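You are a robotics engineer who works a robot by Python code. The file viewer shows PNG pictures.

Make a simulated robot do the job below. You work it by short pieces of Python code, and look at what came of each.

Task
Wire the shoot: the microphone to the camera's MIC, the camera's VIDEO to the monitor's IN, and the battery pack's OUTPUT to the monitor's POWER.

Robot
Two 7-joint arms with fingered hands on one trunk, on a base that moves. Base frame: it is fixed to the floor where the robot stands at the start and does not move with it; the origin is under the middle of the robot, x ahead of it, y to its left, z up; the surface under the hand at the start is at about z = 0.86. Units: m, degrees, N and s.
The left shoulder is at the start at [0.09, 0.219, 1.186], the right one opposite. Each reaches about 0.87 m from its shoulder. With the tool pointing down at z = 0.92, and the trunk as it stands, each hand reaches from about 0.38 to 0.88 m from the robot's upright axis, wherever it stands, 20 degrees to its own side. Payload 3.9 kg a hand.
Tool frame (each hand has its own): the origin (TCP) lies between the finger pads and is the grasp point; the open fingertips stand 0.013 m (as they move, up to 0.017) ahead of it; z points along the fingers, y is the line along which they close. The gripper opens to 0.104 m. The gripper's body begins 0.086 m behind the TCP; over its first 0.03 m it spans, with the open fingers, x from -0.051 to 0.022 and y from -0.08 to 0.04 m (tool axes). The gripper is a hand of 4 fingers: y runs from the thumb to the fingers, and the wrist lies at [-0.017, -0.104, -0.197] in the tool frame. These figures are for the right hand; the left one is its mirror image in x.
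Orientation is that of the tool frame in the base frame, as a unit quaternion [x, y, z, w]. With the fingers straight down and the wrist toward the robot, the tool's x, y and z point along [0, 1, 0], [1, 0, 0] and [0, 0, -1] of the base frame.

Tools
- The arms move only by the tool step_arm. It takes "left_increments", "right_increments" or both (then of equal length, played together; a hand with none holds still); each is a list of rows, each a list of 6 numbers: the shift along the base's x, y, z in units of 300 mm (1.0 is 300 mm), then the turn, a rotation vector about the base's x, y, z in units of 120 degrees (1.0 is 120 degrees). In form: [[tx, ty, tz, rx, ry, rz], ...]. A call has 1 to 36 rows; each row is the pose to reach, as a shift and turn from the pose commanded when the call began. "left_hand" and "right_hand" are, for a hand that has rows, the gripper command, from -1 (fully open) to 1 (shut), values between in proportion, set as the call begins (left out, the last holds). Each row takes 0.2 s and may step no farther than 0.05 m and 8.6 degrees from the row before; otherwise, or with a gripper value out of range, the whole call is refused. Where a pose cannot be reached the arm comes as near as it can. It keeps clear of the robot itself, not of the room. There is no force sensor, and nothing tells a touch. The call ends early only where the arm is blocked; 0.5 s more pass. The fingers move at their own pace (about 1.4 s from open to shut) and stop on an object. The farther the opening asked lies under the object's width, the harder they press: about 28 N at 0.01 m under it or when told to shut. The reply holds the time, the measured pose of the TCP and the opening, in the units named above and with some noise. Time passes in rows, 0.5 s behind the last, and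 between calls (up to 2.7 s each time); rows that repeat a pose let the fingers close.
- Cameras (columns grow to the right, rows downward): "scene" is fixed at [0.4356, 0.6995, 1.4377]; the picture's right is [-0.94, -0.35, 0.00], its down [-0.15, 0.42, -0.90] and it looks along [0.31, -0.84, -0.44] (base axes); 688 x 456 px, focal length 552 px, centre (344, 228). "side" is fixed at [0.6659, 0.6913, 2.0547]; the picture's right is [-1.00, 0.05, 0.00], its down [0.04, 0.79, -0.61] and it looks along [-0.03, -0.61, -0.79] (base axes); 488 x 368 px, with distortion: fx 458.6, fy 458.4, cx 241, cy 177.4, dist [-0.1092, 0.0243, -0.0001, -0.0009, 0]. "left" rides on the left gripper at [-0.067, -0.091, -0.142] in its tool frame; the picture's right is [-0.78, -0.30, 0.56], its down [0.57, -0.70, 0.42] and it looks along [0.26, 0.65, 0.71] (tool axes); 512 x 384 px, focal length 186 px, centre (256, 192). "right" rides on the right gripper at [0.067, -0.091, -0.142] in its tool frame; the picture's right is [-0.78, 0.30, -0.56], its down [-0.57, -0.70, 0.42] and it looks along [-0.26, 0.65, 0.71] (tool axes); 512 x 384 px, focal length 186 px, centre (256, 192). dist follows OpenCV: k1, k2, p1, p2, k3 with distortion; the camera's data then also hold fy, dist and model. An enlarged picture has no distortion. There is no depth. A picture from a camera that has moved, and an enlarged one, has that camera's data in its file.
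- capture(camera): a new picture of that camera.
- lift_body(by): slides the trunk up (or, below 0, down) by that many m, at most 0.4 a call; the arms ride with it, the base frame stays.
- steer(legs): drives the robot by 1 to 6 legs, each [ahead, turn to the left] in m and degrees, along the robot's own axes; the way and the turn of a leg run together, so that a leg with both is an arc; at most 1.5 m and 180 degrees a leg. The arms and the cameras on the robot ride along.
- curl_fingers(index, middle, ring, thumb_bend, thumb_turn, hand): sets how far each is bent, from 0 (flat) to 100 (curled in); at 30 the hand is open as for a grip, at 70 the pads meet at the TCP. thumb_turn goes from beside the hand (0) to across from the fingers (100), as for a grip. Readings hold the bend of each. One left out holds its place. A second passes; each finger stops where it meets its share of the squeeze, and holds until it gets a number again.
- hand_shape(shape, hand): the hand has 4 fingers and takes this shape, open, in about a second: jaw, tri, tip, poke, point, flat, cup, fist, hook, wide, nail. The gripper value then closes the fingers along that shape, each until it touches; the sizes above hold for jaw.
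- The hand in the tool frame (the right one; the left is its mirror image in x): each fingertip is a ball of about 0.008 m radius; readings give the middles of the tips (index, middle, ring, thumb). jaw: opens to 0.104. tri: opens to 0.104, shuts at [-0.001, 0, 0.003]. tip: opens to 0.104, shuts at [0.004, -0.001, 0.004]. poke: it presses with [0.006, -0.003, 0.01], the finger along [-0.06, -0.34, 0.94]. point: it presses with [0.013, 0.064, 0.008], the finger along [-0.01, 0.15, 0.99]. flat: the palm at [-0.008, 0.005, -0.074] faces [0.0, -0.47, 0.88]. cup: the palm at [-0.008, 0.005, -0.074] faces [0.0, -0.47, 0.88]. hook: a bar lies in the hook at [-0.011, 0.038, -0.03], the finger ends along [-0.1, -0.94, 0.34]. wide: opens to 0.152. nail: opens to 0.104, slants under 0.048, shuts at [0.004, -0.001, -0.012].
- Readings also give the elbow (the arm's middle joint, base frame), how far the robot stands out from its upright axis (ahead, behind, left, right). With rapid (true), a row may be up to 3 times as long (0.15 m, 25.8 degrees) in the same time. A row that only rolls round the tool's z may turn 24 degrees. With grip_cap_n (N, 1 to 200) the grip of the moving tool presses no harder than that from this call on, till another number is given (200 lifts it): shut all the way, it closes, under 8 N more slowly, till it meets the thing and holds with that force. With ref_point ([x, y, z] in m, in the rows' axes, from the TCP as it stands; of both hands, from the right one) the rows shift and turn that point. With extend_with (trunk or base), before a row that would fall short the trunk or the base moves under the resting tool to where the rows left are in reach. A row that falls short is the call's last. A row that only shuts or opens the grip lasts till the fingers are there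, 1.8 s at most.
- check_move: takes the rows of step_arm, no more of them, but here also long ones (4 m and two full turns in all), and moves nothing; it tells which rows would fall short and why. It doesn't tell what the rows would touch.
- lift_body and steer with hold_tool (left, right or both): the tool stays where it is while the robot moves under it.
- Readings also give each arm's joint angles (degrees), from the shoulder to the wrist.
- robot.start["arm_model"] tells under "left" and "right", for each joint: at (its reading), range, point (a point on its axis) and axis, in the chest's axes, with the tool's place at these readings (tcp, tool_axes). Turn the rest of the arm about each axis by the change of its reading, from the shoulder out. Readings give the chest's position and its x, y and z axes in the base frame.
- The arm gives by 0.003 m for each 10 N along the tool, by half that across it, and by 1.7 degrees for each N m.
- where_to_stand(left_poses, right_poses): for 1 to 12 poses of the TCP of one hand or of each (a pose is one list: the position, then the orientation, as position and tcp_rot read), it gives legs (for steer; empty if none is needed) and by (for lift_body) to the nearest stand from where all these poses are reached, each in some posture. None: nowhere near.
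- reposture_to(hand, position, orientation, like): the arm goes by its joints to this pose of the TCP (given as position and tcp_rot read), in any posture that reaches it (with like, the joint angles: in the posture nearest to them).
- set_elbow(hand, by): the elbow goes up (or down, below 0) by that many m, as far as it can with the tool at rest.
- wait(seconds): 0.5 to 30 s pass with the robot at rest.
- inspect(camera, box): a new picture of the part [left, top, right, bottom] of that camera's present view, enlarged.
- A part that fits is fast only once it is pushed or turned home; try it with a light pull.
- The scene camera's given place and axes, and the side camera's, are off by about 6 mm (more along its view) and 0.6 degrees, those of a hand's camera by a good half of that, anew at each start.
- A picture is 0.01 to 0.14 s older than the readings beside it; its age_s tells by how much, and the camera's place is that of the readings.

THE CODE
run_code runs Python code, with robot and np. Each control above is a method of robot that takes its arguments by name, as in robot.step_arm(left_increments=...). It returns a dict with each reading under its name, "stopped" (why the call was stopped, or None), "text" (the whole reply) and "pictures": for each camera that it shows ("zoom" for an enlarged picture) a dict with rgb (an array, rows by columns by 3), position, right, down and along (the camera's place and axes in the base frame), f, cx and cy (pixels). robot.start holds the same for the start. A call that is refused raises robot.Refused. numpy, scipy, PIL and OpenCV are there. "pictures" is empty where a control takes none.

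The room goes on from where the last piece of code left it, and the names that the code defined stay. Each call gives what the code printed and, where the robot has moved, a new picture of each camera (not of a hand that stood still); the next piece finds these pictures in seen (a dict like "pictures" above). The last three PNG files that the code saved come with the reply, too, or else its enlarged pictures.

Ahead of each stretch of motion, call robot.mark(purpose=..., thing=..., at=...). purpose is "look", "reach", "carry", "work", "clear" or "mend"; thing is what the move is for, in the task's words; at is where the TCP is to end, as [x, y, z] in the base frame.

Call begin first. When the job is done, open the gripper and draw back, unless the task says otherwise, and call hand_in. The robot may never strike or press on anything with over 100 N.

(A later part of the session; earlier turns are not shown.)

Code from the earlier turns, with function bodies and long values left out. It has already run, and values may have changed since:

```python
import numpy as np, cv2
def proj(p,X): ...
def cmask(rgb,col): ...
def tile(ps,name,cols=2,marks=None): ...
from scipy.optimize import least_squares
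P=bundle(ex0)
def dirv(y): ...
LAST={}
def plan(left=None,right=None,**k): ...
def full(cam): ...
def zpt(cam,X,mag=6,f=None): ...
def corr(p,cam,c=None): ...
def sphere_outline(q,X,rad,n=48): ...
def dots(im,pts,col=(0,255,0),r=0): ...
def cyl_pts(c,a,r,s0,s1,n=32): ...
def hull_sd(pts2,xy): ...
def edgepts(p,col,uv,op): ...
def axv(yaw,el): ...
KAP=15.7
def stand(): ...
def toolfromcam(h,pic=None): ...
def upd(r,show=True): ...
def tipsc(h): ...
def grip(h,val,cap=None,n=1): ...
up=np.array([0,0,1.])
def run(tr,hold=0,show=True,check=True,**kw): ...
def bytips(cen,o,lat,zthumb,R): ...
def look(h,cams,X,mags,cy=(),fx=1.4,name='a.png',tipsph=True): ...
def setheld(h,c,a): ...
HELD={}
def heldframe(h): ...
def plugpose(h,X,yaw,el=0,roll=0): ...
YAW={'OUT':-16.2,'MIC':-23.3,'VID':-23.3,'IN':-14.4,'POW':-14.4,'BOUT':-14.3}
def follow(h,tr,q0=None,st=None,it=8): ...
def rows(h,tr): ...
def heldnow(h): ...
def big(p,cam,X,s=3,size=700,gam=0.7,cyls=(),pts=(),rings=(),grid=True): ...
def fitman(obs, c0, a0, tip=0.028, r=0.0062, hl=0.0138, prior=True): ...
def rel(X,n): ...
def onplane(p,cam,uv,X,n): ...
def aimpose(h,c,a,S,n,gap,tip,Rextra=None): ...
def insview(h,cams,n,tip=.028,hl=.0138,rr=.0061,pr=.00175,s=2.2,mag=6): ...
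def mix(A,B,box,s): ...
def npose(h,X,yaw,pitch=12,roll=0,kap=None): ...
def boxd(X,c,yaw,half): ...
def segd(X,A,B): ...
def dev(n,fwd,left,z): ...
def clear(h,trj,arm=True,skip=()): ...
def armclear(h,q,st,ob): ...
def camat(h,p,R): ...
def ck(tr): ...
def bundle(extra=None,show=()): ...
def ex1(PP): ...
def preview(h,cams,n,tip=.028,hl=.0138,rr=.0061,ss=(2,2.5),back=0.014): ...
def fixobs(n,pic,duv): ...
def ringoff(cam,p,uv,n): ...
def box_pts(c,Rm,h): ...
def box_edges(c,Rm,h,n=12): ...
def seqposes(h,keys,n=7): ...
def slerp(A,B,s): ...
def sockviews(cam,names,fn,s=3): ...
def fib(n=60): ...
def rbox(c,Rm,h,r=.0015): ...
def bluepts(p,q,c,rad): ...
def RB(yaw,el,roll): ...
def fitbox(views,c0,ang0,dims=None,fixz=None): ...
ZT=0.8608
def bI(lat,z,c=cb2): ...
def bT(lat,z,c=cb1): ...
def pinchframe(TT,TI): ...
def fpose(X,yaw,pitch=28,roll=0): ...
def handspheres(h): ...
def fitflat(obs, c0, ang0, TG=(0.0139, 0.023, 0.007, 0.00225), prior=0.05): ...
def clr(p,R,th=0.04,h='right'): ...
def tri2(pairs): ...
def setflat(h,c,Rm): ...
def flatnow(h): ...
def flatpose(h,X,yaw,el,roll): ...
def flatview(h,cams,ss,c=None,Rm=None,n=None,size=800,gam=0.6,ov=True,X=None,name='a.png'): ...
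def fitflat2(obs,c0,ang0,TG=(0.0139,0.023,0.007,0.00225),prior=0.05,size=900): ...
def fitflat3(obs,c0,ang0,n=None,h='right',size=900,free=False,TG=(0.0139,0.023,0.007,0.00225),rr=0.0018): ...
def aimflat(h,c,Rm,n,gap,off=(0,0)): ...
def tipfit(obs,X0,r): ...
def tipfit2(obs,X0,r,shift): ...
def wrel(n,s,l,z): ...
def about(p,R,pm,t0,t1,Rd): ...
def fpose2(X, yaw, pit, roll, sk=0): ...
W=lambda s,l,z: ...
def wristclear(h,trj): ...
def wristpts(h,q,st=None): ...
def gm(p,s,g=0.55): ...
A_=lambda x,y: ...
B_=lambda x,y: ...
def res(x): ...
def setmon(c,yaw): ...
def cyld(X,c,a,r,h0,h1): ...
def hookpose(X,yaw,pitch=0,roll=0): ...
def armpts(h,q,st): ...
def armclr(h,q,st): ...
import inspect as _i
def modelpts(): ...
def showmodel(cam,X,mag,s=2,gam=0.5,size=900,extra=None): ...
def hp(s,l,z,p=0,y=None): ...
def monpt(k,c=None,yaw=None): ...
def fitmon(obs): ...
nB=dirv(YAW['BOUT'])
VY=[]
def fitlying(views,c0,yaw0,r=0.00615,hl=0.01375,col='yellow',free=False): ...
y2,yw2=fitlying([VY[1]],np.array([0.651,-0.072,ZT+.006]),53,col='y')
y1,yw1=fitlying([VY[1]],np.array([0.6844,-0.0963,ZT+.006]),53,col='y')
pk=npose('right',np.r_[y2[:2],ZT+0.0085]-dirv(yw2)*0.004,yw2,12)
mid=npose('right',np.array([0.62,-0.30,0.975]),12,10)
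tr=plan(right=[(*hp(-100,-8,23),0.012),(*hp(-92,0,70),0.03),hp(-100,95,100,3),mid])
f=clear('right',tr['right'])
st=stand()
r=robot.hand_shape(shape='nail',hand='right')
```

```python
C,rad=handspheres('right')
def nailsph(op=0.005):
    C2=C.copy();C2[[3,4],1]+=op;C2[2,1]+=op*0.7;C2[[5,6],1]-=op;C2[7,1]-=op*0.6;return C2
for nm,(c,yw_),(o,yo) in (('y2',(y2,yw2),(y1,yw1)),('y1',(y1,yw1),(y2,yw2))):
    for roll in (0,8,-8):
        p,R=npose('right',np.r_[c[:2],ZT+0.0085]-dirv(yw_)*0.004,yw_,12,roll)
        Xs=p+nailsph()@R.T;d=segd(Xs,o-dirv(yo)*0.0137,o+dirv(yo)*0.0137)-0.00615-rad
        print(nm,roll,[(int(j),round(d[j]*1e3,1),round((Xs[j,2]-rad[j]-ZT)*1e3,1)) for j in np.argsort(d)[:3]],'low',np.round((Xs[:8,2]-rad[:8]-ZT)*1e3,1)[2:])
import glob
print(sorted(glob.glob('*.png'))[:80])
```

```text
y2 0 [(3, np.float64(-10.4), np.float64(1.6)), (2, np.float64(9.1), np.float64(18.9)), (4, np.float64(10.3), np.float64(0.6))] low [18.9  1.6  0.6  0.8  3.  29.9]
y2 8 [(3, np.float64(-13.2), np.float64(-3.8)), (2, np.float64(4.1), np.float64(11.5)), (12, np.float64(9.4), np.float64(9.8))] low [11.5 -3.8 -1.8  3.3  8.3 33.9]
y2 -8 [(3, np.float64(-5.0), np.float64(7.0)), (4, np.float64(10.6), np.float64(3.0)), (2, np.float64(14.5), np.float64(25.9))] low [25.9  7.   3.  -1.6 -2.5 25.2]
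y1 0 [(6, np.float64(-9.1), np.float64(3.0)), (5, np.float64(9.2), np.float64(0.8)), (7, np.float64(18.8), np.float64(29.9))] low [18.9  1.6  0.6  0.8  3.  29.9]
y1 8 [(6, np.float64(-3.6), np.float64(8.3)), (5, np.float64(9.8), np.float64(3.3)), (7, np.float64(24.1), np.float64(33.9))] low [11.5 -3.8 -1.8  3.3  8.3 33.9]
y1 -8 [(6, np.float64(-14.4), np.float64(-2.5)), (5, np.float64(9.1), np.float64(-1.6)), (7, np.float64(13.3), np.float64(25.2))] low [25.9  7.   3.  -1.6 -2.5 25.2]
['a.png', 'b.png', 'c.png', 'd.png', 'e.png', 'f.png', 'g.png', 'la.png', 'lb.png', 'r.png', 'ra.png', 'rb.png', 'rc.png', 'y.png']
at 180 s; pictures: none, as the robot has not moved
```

```python
hov=(pk[0]+[0,0,0.032],pk[1])
tr=plan(right=[(np.array([0.640,-0.14,0.935]),npose('right',y2,44,12)[1]),(*hov,0.03)])
f=clear('right',tr['right']);print([armclr('right',x[0],stand())[2][2] for x in f])
run(tr,right_hand=0.62,grip_cap_n=5,hold=1)
print(LAST['right_elbow'],LAST['right_fingertips'],LAST['right_bend'])
def nview(cams,ss,X,size=900,cy=(),sph=True,op=0.005,gam=0.7):
    ims=[];out=[];p_,R_=toolfromcam('right');Xs=p_+nailsph(op)@R_.T
    for cam,s in zip(cams,ss):
        full(cam);p=zpt(cam,X,6 if cam!='right' else 4);im,f=big(p,cam,X,s,size,gam=gam,cyls=cy);q=corr(p,cam);uv=proj(q,X)
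        if sph:
            for j in range(2,8): dots(im,(sphere_outline(q,Xs[j],rad[j])-uv)*s+size/2,(0,255,255),1)
        ims.append(im);out.append((cam,p,f))
    tile(ims,'a.png',2);return out
V=nview(['right','scene','side'],[1.8,2,2.2],y2+[0.005,-0.005,0.02],cy=[(y2,dirv(yw2),.00615,-.01375,.01375),(y1,dirv(yw1),.00615,-.01375,.01375)],size=800)
```

```text
{'table': (0.033, 9, 5)} min joint margin 17
[np.float64(1.28), np.float64(1.3), np.float64(1.31), np.float64(1.31), np.float64(1.31), np.float64(1.31), np.float64(1.3), np.float64(1.29), np.float64(1.29)]
NOTE ["right joints allow a turn about the tool's z of: [280.0, -190.0]"]
t 182.1 right [ 0.649  -0.0778  0.8876] err mm [-0.3 -0.5 -0.3] deg [-0. -0.  0.] open 0.0201 q [92.7, 17.0, -91.0, 99.8, -122.9, 87.5, -41.0] chest z 1.1969
[0.5014, -0.3493, 1.221] [[0.0089, 0.0158, -0.0116], [-0.0111, -0.0039, -0.0458], [-0.0295, -0.0074, -0.0544], [0.0017, -0.0191, -0.0131]] [73.0, 93.0, 95.0, 50.0, 100.0]
at 182 s; pictures: scene, right, side, a.png
```

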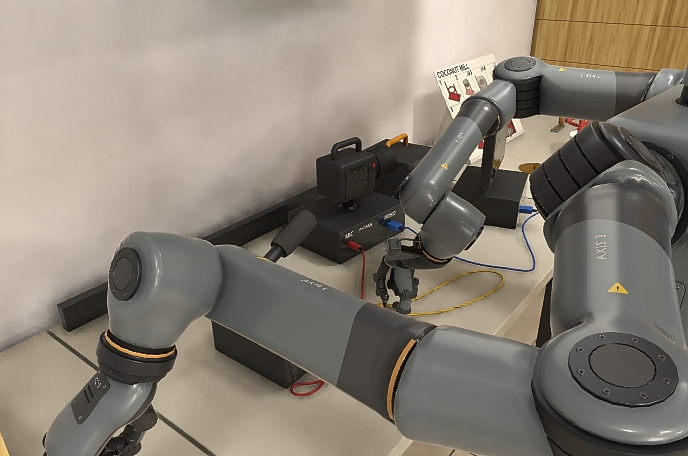

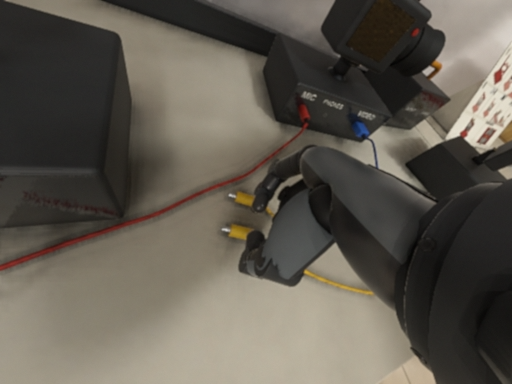

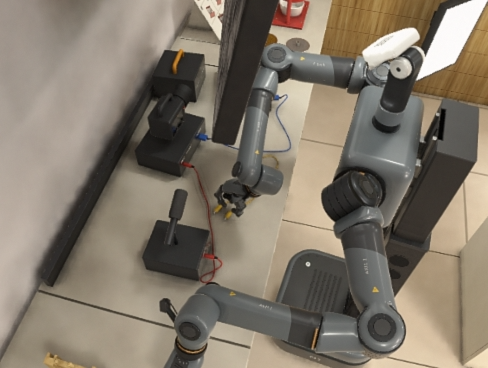

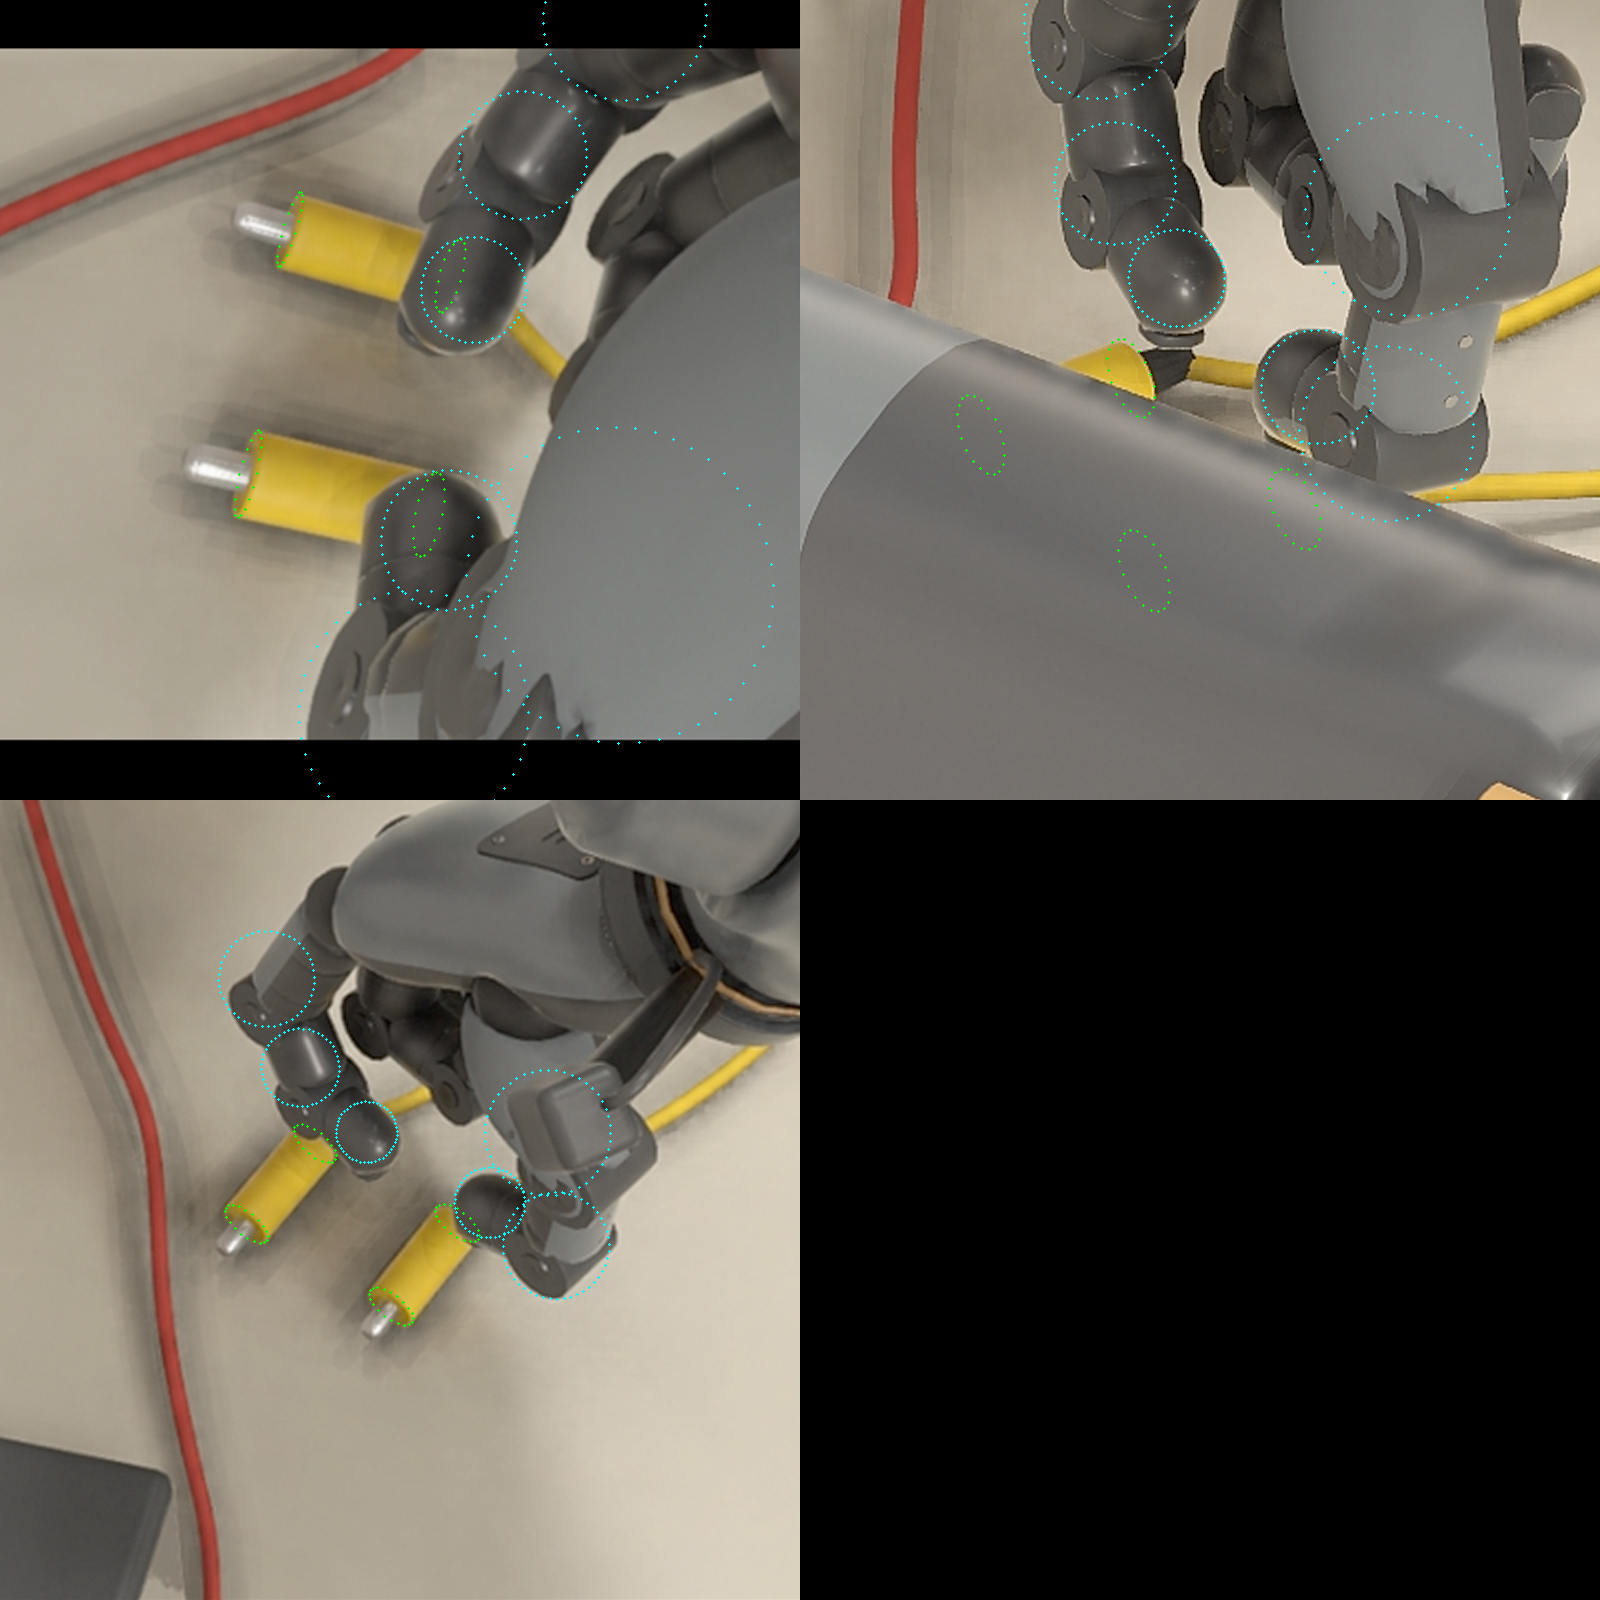

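```python
(_,pr,fr),(_,ps_,fs),(_,pd,fd)=V
Xh=tri2([(corr(ps_,'scene'),fs(285,212)),(corr(pd,'side'),fd(303,313)),(corr(pr,'right'),fr(447,187))])
p_,R_=toolfromcam('right');print('hub tool',R_.T@(Xh-p_))
Xt=tri2([(corr(ps_,'scene'),fs(378,279)),(corr(pd,'side'),fd(367,333)),(corr(pr,'right'),fr(462,288))]);print('tip tool',R_.T@(Xt-p_))
for q,uv in ((corr(ps_,'scene'),fs(285,212)),(corr(pd,'side'),fd(303,313)),(corr(pr,'right'),fr(447,187))): print(proj(q,Xh)-uv)
a2=dirv(yw2);r2=np.cross(a2,up)
def inplug(X): return np.round([(X-y2)@a2*1e3,(X-y2)@r2*1e3,(X[2]-ZT)*1e3],1)
print('hub at pick',inplug(Xh-[0,0,0.032]),'tips',[inplug(t-[0,0,0.032]) for t in tipsc('right')[[0,3]]],'y1',inplug(y1))
```

```text
hub tool [ 0.0196  0.0238 -0.0173]
tip tool [ 0.009   0.0137 -0.0126]
[1.8438 2.28  ]
[1.0474 0.6391]
[ 0.3638 -6.0244]
hub at pick [ 2.1 30.6 14.1] tips [array([-4.7, 20. ,  6.8]), array([ -2.6, -15.5,   8.8])] y1 [-0.1 40.8  6.1]
at 182 s; pictures: none, as the robot has not moved
```

```python
pk=npose('right',np.r_[y2[:2],ZT+0.0088]-a2*0.005-r2*0.0012,yw2,12,-3)
robot.mark(purpose='reach',thing='yellow cable plug',at=list(map(float,pk[0])))
run(plan(right=[(pk[0]+[0,0,0.012],pk[1],0.012),(*pk,0.006)]))
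print([inplug(t) for t in tipsc('right')[[0,3]]])
grip('right',1,5)
robot.mark(purpose='carry',thing='yellow cable plug',at=list(map(float,wrel('BOUT',-20,0,0))))
run(plan(right=[(pk[0]+[0,0,0.024],pk[1],0.008)],ease=False))
print(LAST['right_fingertips'],LAST['right_opening'])
c0=y2+[0,0,0.024]
V=nview(['right','scene','side'],[2.2,2,2.5],c0,cy=[(c0,a2,.00615,-.01375,.01375),(y1,dirv(yw1),.00615,-.01375,.01375)],size=800,sph=False)
```

```text
NOTE ["right joints allow a turn about the tool's z of: [280.0, -190.0]"]
t 183.8 right [ 0.6486 -0.079   0.8562] err mm [ 0.3 -1.2 -0. ] deg [0.1 0.  0.1] open 0.0197 q [91.1, 13.5, -94.9, 98.1, -127.6, 87.0, -37.3] chest z 1.1969
[array([-4.8, 21.7,  9.5]), array([ -2.6, -15.4,   8.7])]
NOTE ["right joints allow a turn about the tool's z of: [280.0, -190.0]"]
t 185.1 right [ 0.6486 -0.0789  0.8563] err mm [ 0.3 -1.1  0.1] deg [0.2 0.2 0. ] open 0.0075 q [91.1, 13.5, -94.9, 98.1, -127.6, 87.0, -37.3] chest z 1.1969
[[0.0079, 0.0093, -0.012], [-0.0108, -0.0029, -0.0506], [-0.0299, -0.007, -0.0577], [-0.0001, -0.0135, -0.0133]] [75.0, 96.0, 98.0, 50.0, 100.0]
NOTE ["right joints allow a turn about the tool's z of: [280.0, -190.0]"]
t 186.4 right [ 0.6498 -0.0789  0.8802] err mm [ 1.5 -1.1 -0. ] deg [0.2 0.2 0. ] open 0.0056 q [93.2, 15.3, -92.8, 100.1, -125.3, 88.4, -38.2] chest z 1.1969
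[[0.0082, 0.0074, -0.0123], [-0.0105, -0.0029, -0.0564], [-0.03, -0.0065, -0.0622], [-0.0003, -0.0143, -0.0132]] 0.0056
at 186 s; pictures: scene, right, side, a.png
```

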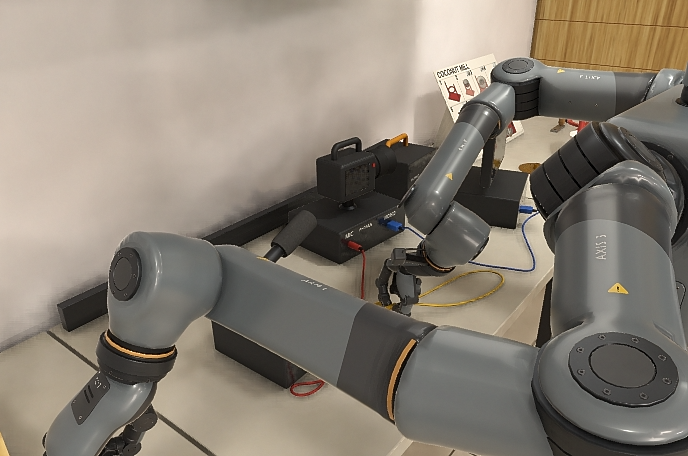

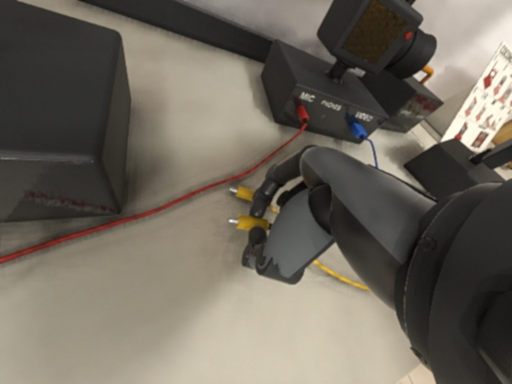

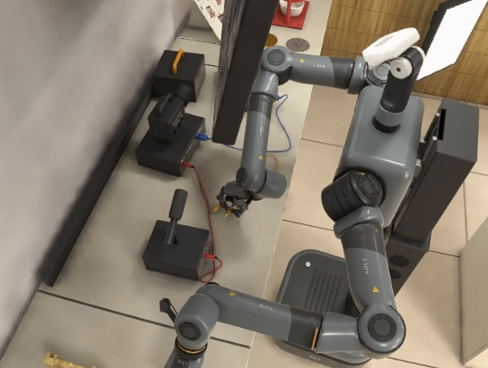

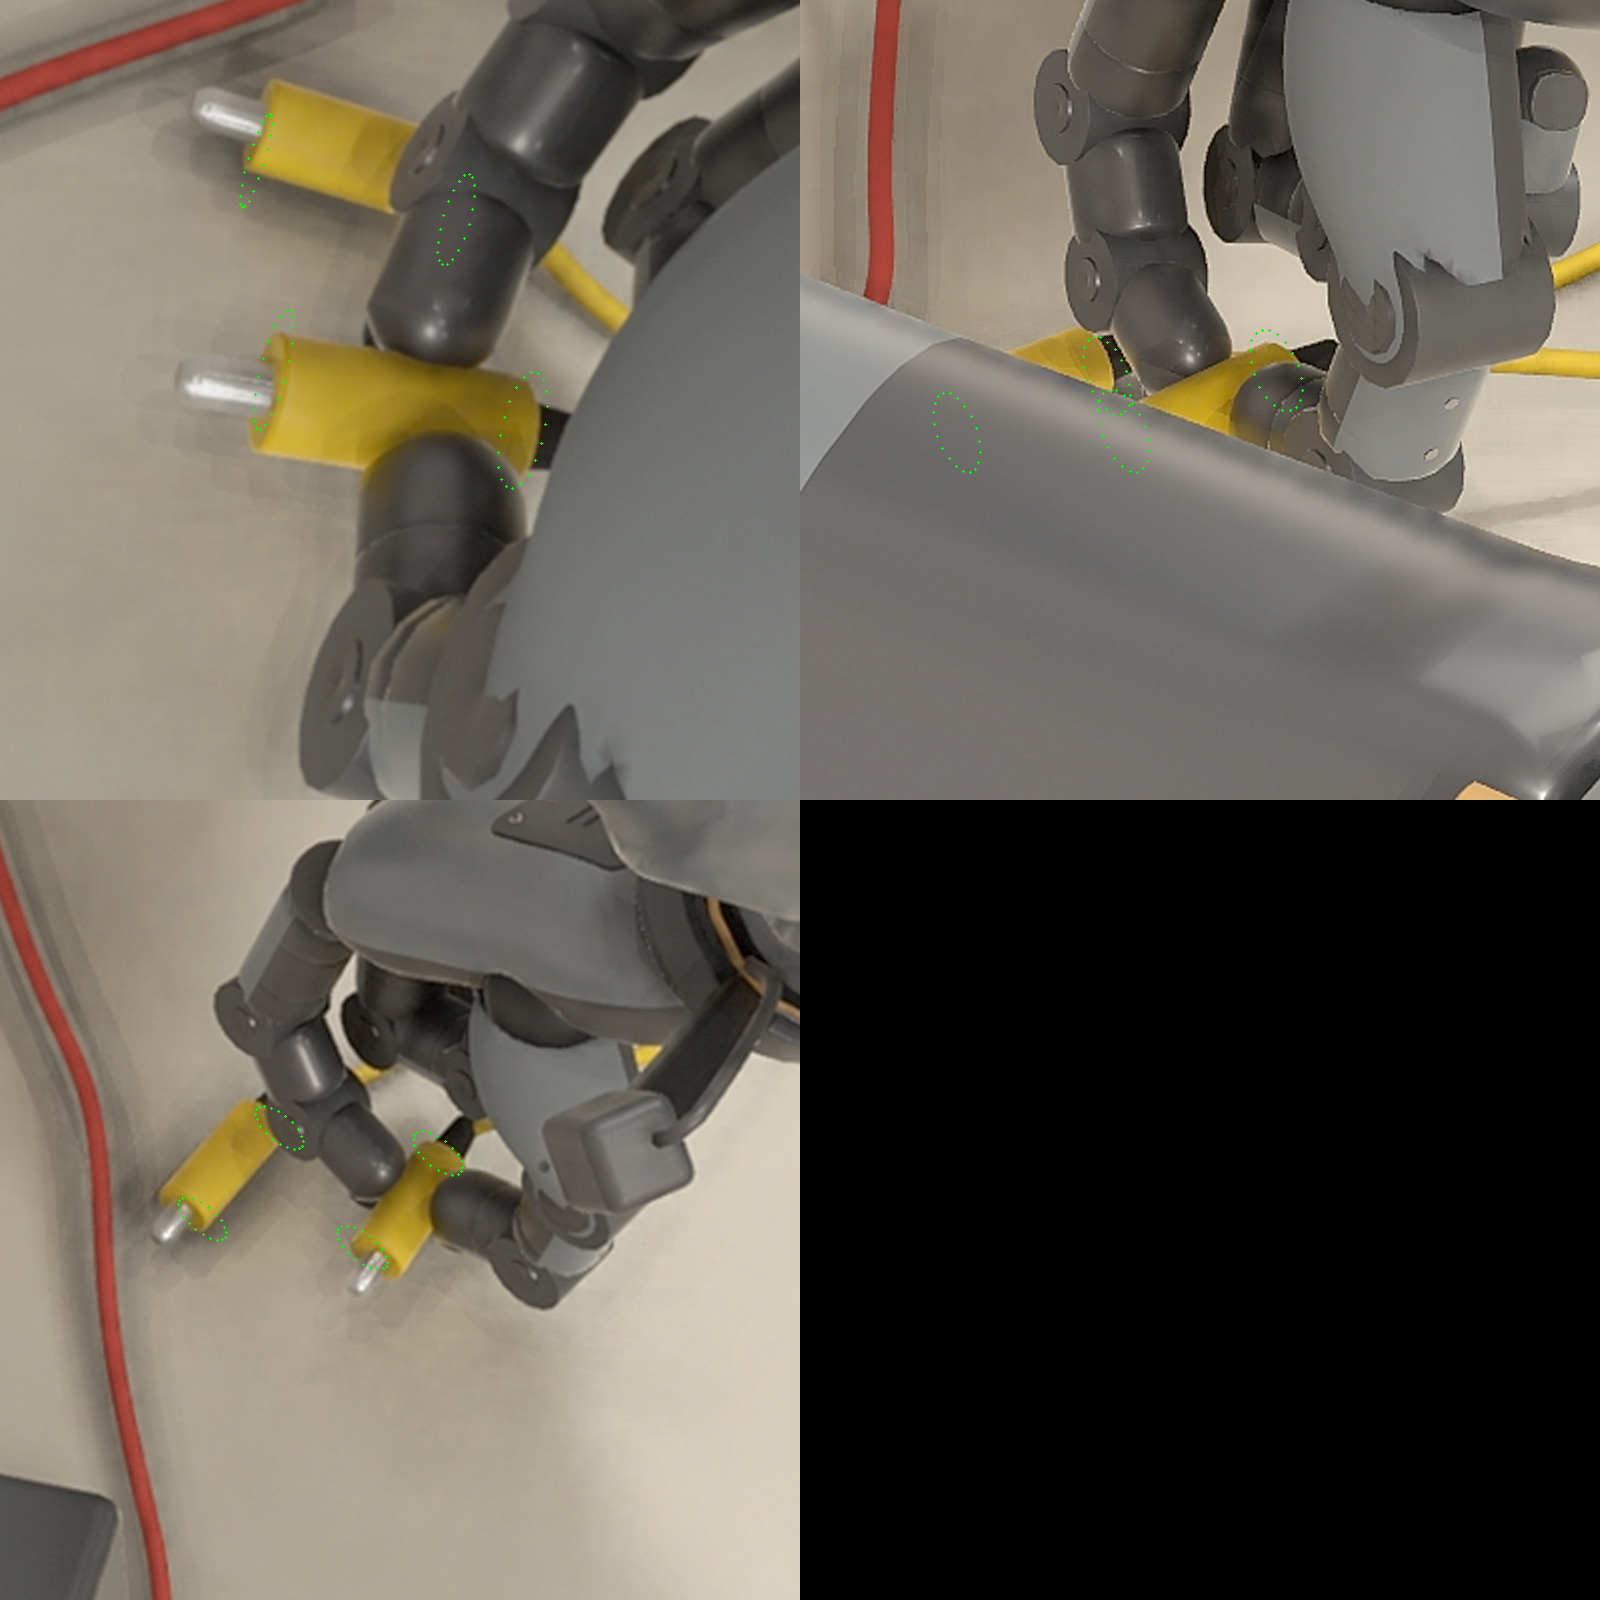

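```python
(_,pr,fr),(_,ps_,fs),(_,pd,fd)=V
c,a=fitman([('right',pr,fr,{'tip':(177,379),'edge':[(300,336),(345,344),(500,370),(275,453),(350,466)]}),('side',pd,fd,{'tip':(357,490),'edge':[(357,432),(372,409),(416,351),(407,470),(425,444)]}),('scene',ps_,fs,{'edge':[(360,396),(440,356)]})],c0,a2,tip=0.0235)
setheld('right',c,a);print(HELD['right'])
V=nview(['right','scene','side'],[2.2,2,2.5],c0,cy=[(c,a,.00615,-.01375,.01375),(c,a,.00275,.01375,.0235)],size=800,sph=False)
```

```text
[ 0.6511 -0.0703  0.8897] yaw 61.2 el 8.1 res mm [-0.36  0.83  0.54  0.62  1.08 -1.28 -1.16 -0.82 -0.83 -0.28 -0.23 -1.14
  0.6   0.77 -1.51 -0.02 -0.06  0.08 -0.06]
(array([ 0.0079, -0.007 , -0.0074]), array([ 0.9213, -0.3837,  0.0622]))
at 186 s; pictures: a.png
```

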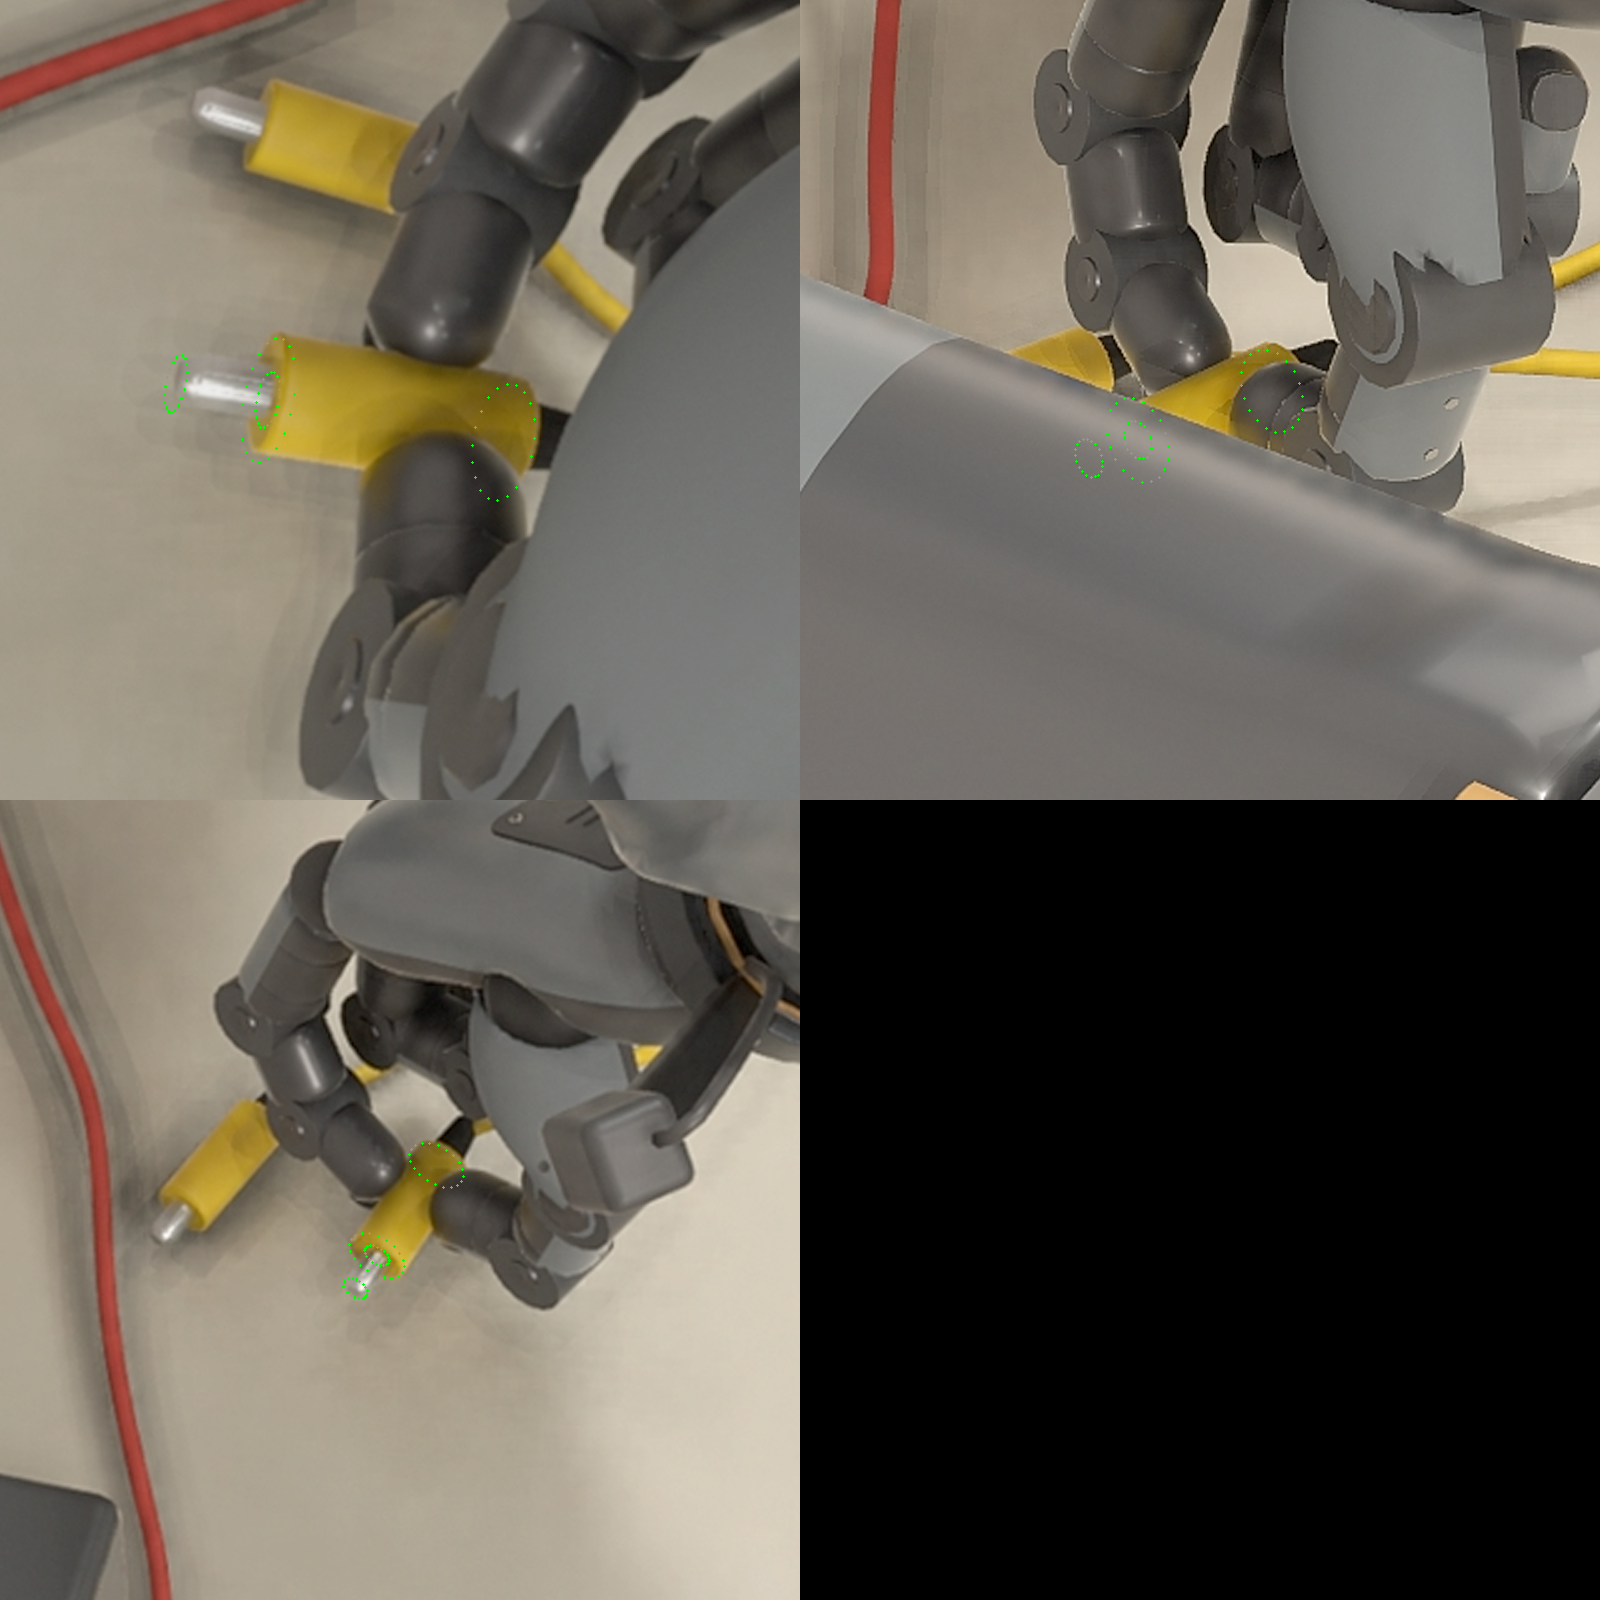

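```python
(_,pr,fr),(_,ps_,fs),(_,pd,fd)=V
Xh=tri2([(corr(ps_,'scene'),fs(522,460)),(corr(pd,'side'),fd(533,475)),(corr(pr,'right'),fr(350,690))])
p_,R_=toolfromcam('right');print('thumb hub tool',R_.T@(Xh-p_),'ahead of plug centre',(Xh-c)@a)
c,a=fitman([('right',pr,fr,{'tip':(177,379),'edge':[(300,336),(345,344),(500,370),(275,453),(350,466)]}),('side',pd,fd,{'tip':(357,490),'edge':[(357,432),(372,409),(416,351),(407,470),(425,444)]})],c0,a2,tip=0.0235)
ca=(c,axv(61,3));setheld('right',*ca);print(HELD['right'])
YB=YAW['BOUT']
def pp(s,l,z,y=YB,el=0,roll=0): return plugpose('right',wrel('BOUT',s,l,z),y,el,roll)
for roll in (0,6,-6):
    for s in (-40,-14):
        p,R=pp(s,0,0,roll=roll);q=follow('right',[(p,R)],q0=[80,57,-85,67,-115,91,-67],it=30)[0]
        print(roll,s,{k:v[0] for k,v in clr(p,R,0.02).items()},armclr('right',q[0],stand()),round(q[2]),q[0].round(0))
tr=plan(right=[plugpose('right',[0.638,-0.14,0.935],48),plugpose('right',[0.645,-0.33,0.965],14),pp(-78,125,62,YB+5),(*pp(-50,25,36),0.03),(*pp(-40,0,0),0.018)],vmax=0.036)
f=clear('right',tr['right']);st=stand()
for (p,R),x in zip(tr['right'],f): print(rel(p+R@HELD['right'][0],'BOUT'),round(x[2]),armclr('right',x[0],st),{k:v[0] for k,v in clr(p,R,0.03).items()})
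print(ck(tr))
```

```text
thumb hub tool [ 0.0081 -0.0413 -0.0216] ahead of plug centre 0.012477431225941832
[ 0.6481 -0.0679  0.8987] yaw 52.0 el -13.5 res mm [-0.29  0.88  0.05 -0.06 -0.3  -0.78 -0.94 -0.6  -0.9   0.07  0.26 -0.26
  0.48  0.21 -0.21  0.21  0.39]
(array([ 0.009 , -0.0108, -0.0163]), array([ 0.911 , -0.3839,  0.1509]))
0 -40 {'monbox': (-0.001, 13)} ('camlens', 0.025, array([ 0.4 , -0.5 ,  1.21])) 30 [  80.   50.  -94.   53. -107.   85.  -51.]
0 -14 {'camlens': (0.019, 20), 'battery': (0.001, 6)} ('screen', 0.009, array([ 0.42, -0.48,  1.19])) 30 [  79.   44.  -92.   42. -108.   85.  -56.]
6 -40 {'monbox': (-0.001, 13)} ('screen', 0.026, array([ 0.39, -0.5 ,  1.2 ])) 31 [  78.   52.  -90.   52. -104.   84.  -55.]
6 -14 {'battery': (0.001, 6)} ('screen', 0.012, array([ 0.41, -0.48,  1.19])) 31 [  78.   45.  -89.   41. -104.   84.  -60.]
-6 -40 {'camlens': (0.009, 20), 'monbox': (-0.001, 13)} ('camlens', 0.009, array([ 0.41, -0.49,  1.21])) 28 [  81.   48.  -97.   54. -110.   87.  -47.]
-6 -14 {'camlens': (-0.002, 20), 'battery': (0.001, 6)} ('camlens', -0.002, array([ 0.43, -0.47,  1.2 ])) 29 [  81.   42.  -95.   43. -111.   86.  -52.]
{'cambox': (0.023, 12, 6), 'cambody': (0.046, 12, 0), 'camlens': (0.028, 20, 20), 'camhandle': (0.042, 12, 0), 'monbox': (-0.004, 17, 13), 'screen': (-0.012, 20, 25), 'battery': (0.027, 20, 6), 'table': (0.024, 20, 4)} min joint margin 28
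[-230.8  497.7   10.1] 28 ('mic', 0.128, array([ 0.5 , -0.34,  1.24])) {}
[-227.6  467.    26.9] 28 ('mic', 0.131, array([ 0.49, -0.36,  1.27])) {}
[-220.4  436.    38.6] 29 ('mic', 0.137, array([ 0.48, -0.38,  1.28])) {}
[-210.9  403.9   47. ] 29 ('mic', 0.149, array([ 0.47, -0.39,  1.3 ])) {}
[-201.   370.5   54.5] 30 ('mic', 0.168, array([ 0.46, -0.41,  1.31])) {}
[-191.   336.3   60.8] 30 ('screen', 0.185, array([ 0.44, -0.42,  1.32])) {}
[-180.9  302.1   65.3] 30 ('cambody', 0.177, array([ 0.43, -0.44,  1.32])) {}
[-171.   268.3   67.6] 30 ('cambody', 0.161, array([ 0.42, -0.45,  1.33])) {}
[-158.6  235.9   67.6] 30 ('cambody', 0.145, array([ 0.41, -0.46,  1.32])) {}
[-137.   205.8   66.8] 30 ('cambody', 0.125, array([ 0.4 , -0.47,  1.32])) {}
[-111.8  177.    65.5] 29 ('cambody', 0.111, array([ 0.4 , -0.47,  1.31])) {}
[-89.4 148.4  63.7] 28 ('cambody', 0.097, array([ 0.41, -0.47,  1.3 ])) {'cambox': (0.023, 6)}
[-76.3 119.1  61.5] 28 ('cambody', 0.086, array([ 0.41, -0.48,  1.29])) {}
[-67.5  87.8  56.8] 29 ('cambody', 0.075, array([ 0.4 , -0.48,  1.28])) {'monbox': (0.019, 13)}
[-59.2  57.4  49.4] 30 ('camlens', 0.064, array([ 0.4 , -0.49,  1.27])) {'monbox': (0.012, 13)}
[-52.4  33.   40.4] 31 ('camlens', 0.047, array([ 0.4 , -0.49,  1.26])) {'monbox': (0.003, 13)}
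[-47.6  17.7  30.2] 32 ('camlens', 0.037, array([ 0.4 , -0.49,  1.25])) {'monbox': (-0.004, 13)}
[-43.4   6.4  16.8] 33 ('camlens', 0.03, array([ 0.4 , -0.49,  1.24])) {'monbox': (-0.003, 13)}
[-40.9   1.3   5.8] 34 ('camlens', 0.027, array([ 0.41, -0.49,  1.23])) {'monbox': (-0.002, 13), 'battery': (0.028, 6), 'table': (0.03, 4)}
[-40.  -0.   0.] 34 ('camlens', 0.025, array([ 0.41, -0.49,  1.23])) {'camlens': (0.028, 20), 'monbox': (-0.001, 13), 'battery': (0.027, 6), 'table': (0.024, 4)}
['every row is in reach']
at 186 s; pictures: scene, side
```

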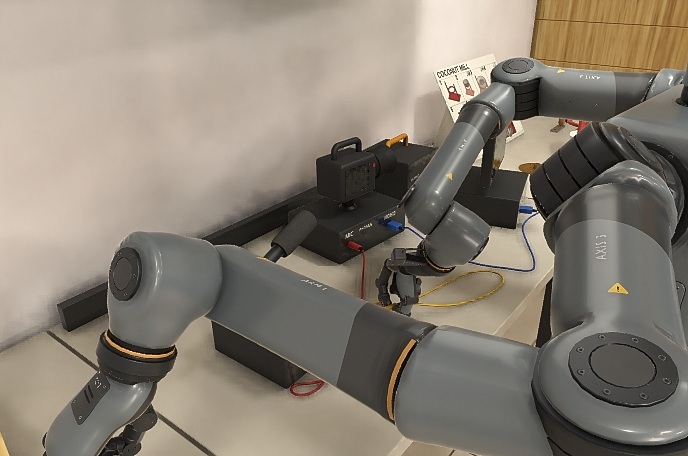

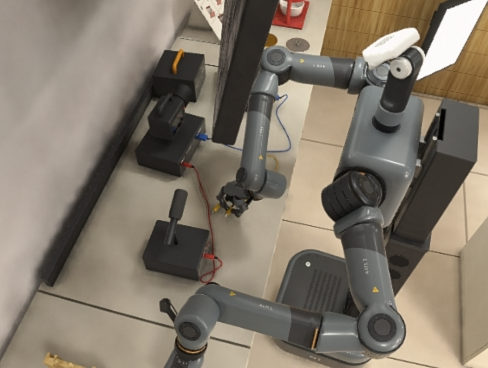

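```python
at=np.array([0.915,-0.385,0.12]);HELD['right']=(np.array([0.0083,-0.006,-0.0095]),at/np.linalg.norm(at))
print(heldnow('right'))
tr=plan(right=[plugpose('right',[0.638,-0.14,0.935],48),plugpose('right',[0.645,-0.33,0.968],14),pp(-80,130,66,YB+5),(*pp(-44,45,48,roll=3),0.03),(*pp(-37,12,26,roll=3),0.02)],vmax=0.036)
f=clear('right',tr['right']);st=stand()
L=[(rel(p+R@HELD['right'][0],'BOUT'),armclr('right',x[0],st)[:2],{k:v[0] for k,v in clr(p,R,0.03).items()}) for (p,R),x in zip(tr['right'],f)]
for l in L[9:]: print(l)
ok=all(min([v[0] for v in l[2].values()]+[1])>0.004 for l in L);print(ok)
if ok:
    run(tr);print(LAST['right_elbow'],LAST['right_fingertips'],LAST['right_opening'],armclr('right',np.array(LAST['right_joint angles']),stand()))
    c0,a0=heldnow('right')
    V=nview(['right','scene','side'],[2.2,2.2,2.5],c0+a0*0.005,cy=[(c0,a0,.00615,-.01375,.01375),(c0,a0,.00275,.01375,.0235),(P['BOUT'],nB,.004,0,0)],size=800,sph=False,gam=0.55)
```

```text
(array([ 0.6517, -0.0711,  0.8919]), array([0.4815, 0.8725, 0.0834]))
{'cambox': (0.032, 12, 6), 'camlens': (0.033, 15, 19), 'camhandle': (0.043, 12, 0), 'monbox': (0.008, 19, 13), 'screen': (0.019, 19, 25), 'battery': (0.022, 19, 6), 'table': (0.035, 1, 5)} min joint margin 26
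(array([-139.4,  207.5,   70. ]), ('cambody', 0.133), {})
(array([-115.4,  178.8,   68.8]), ('camhandle', 0.116), {})
(array([-92.8, 150.8,  67.3]), ('cambody', 0.103), {})
(array([-76.5, 122.7,  65.4]), ('cambody', 0.09), {})
(array([-63. ,  94.1,  61.3]), ('cambody', 0.075), {})
(array([-51.3,  66.9,  55. ]), ('camlens', 0.066), {'monbox': (0.028, 13)})
(array([-43.8,  44.2,  47.7]), ('camlens', 0.052), {'monbox': (0.023, 13)})
(array([-39.5,  26.5,  38.3]), ('camlens', 0.044), {'monbox': (0.015, 13), 'battery': (0.029, 6)})
(array([-37.5,  16.3,  30.3]), ('camlens', 0.04), {'monbox': (0.01, 13), 'battery': (0.023, 6)})
(array([-37.,  12.,  26.]), ('camlens', 0.039), {'monbox': (0.008, 13), 'battery': (0.022, 6)})
True
NOTE ["right joints allow a turn about the tool's z of: [30.0, -100.0]"]
t 190.7 right [ 0.7041 -0.6008  0.911 ] err mm [ 1.9 -1.8 -1.5] deg [-0.2  0.1 -0.1] open 0.0055 q [81.0, 50.0, -89.3, 51.9, -106.2, 89.9, -54.7] chest z 1.199
[0.4004, -0.4945, 1.2161] [[0.0082, 0.0074, -0.0123], [-0.0105, -0.0029, -0.0564], [-0.03, -0.0065, -0.0622], [-0.0003, -0.0143, -0.0132]] 0.0055 ('screen', 0.033, array([ 0.4 , -0.49,  1.22]))
at 191 s; pictures: scene, right, side, a.png
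```

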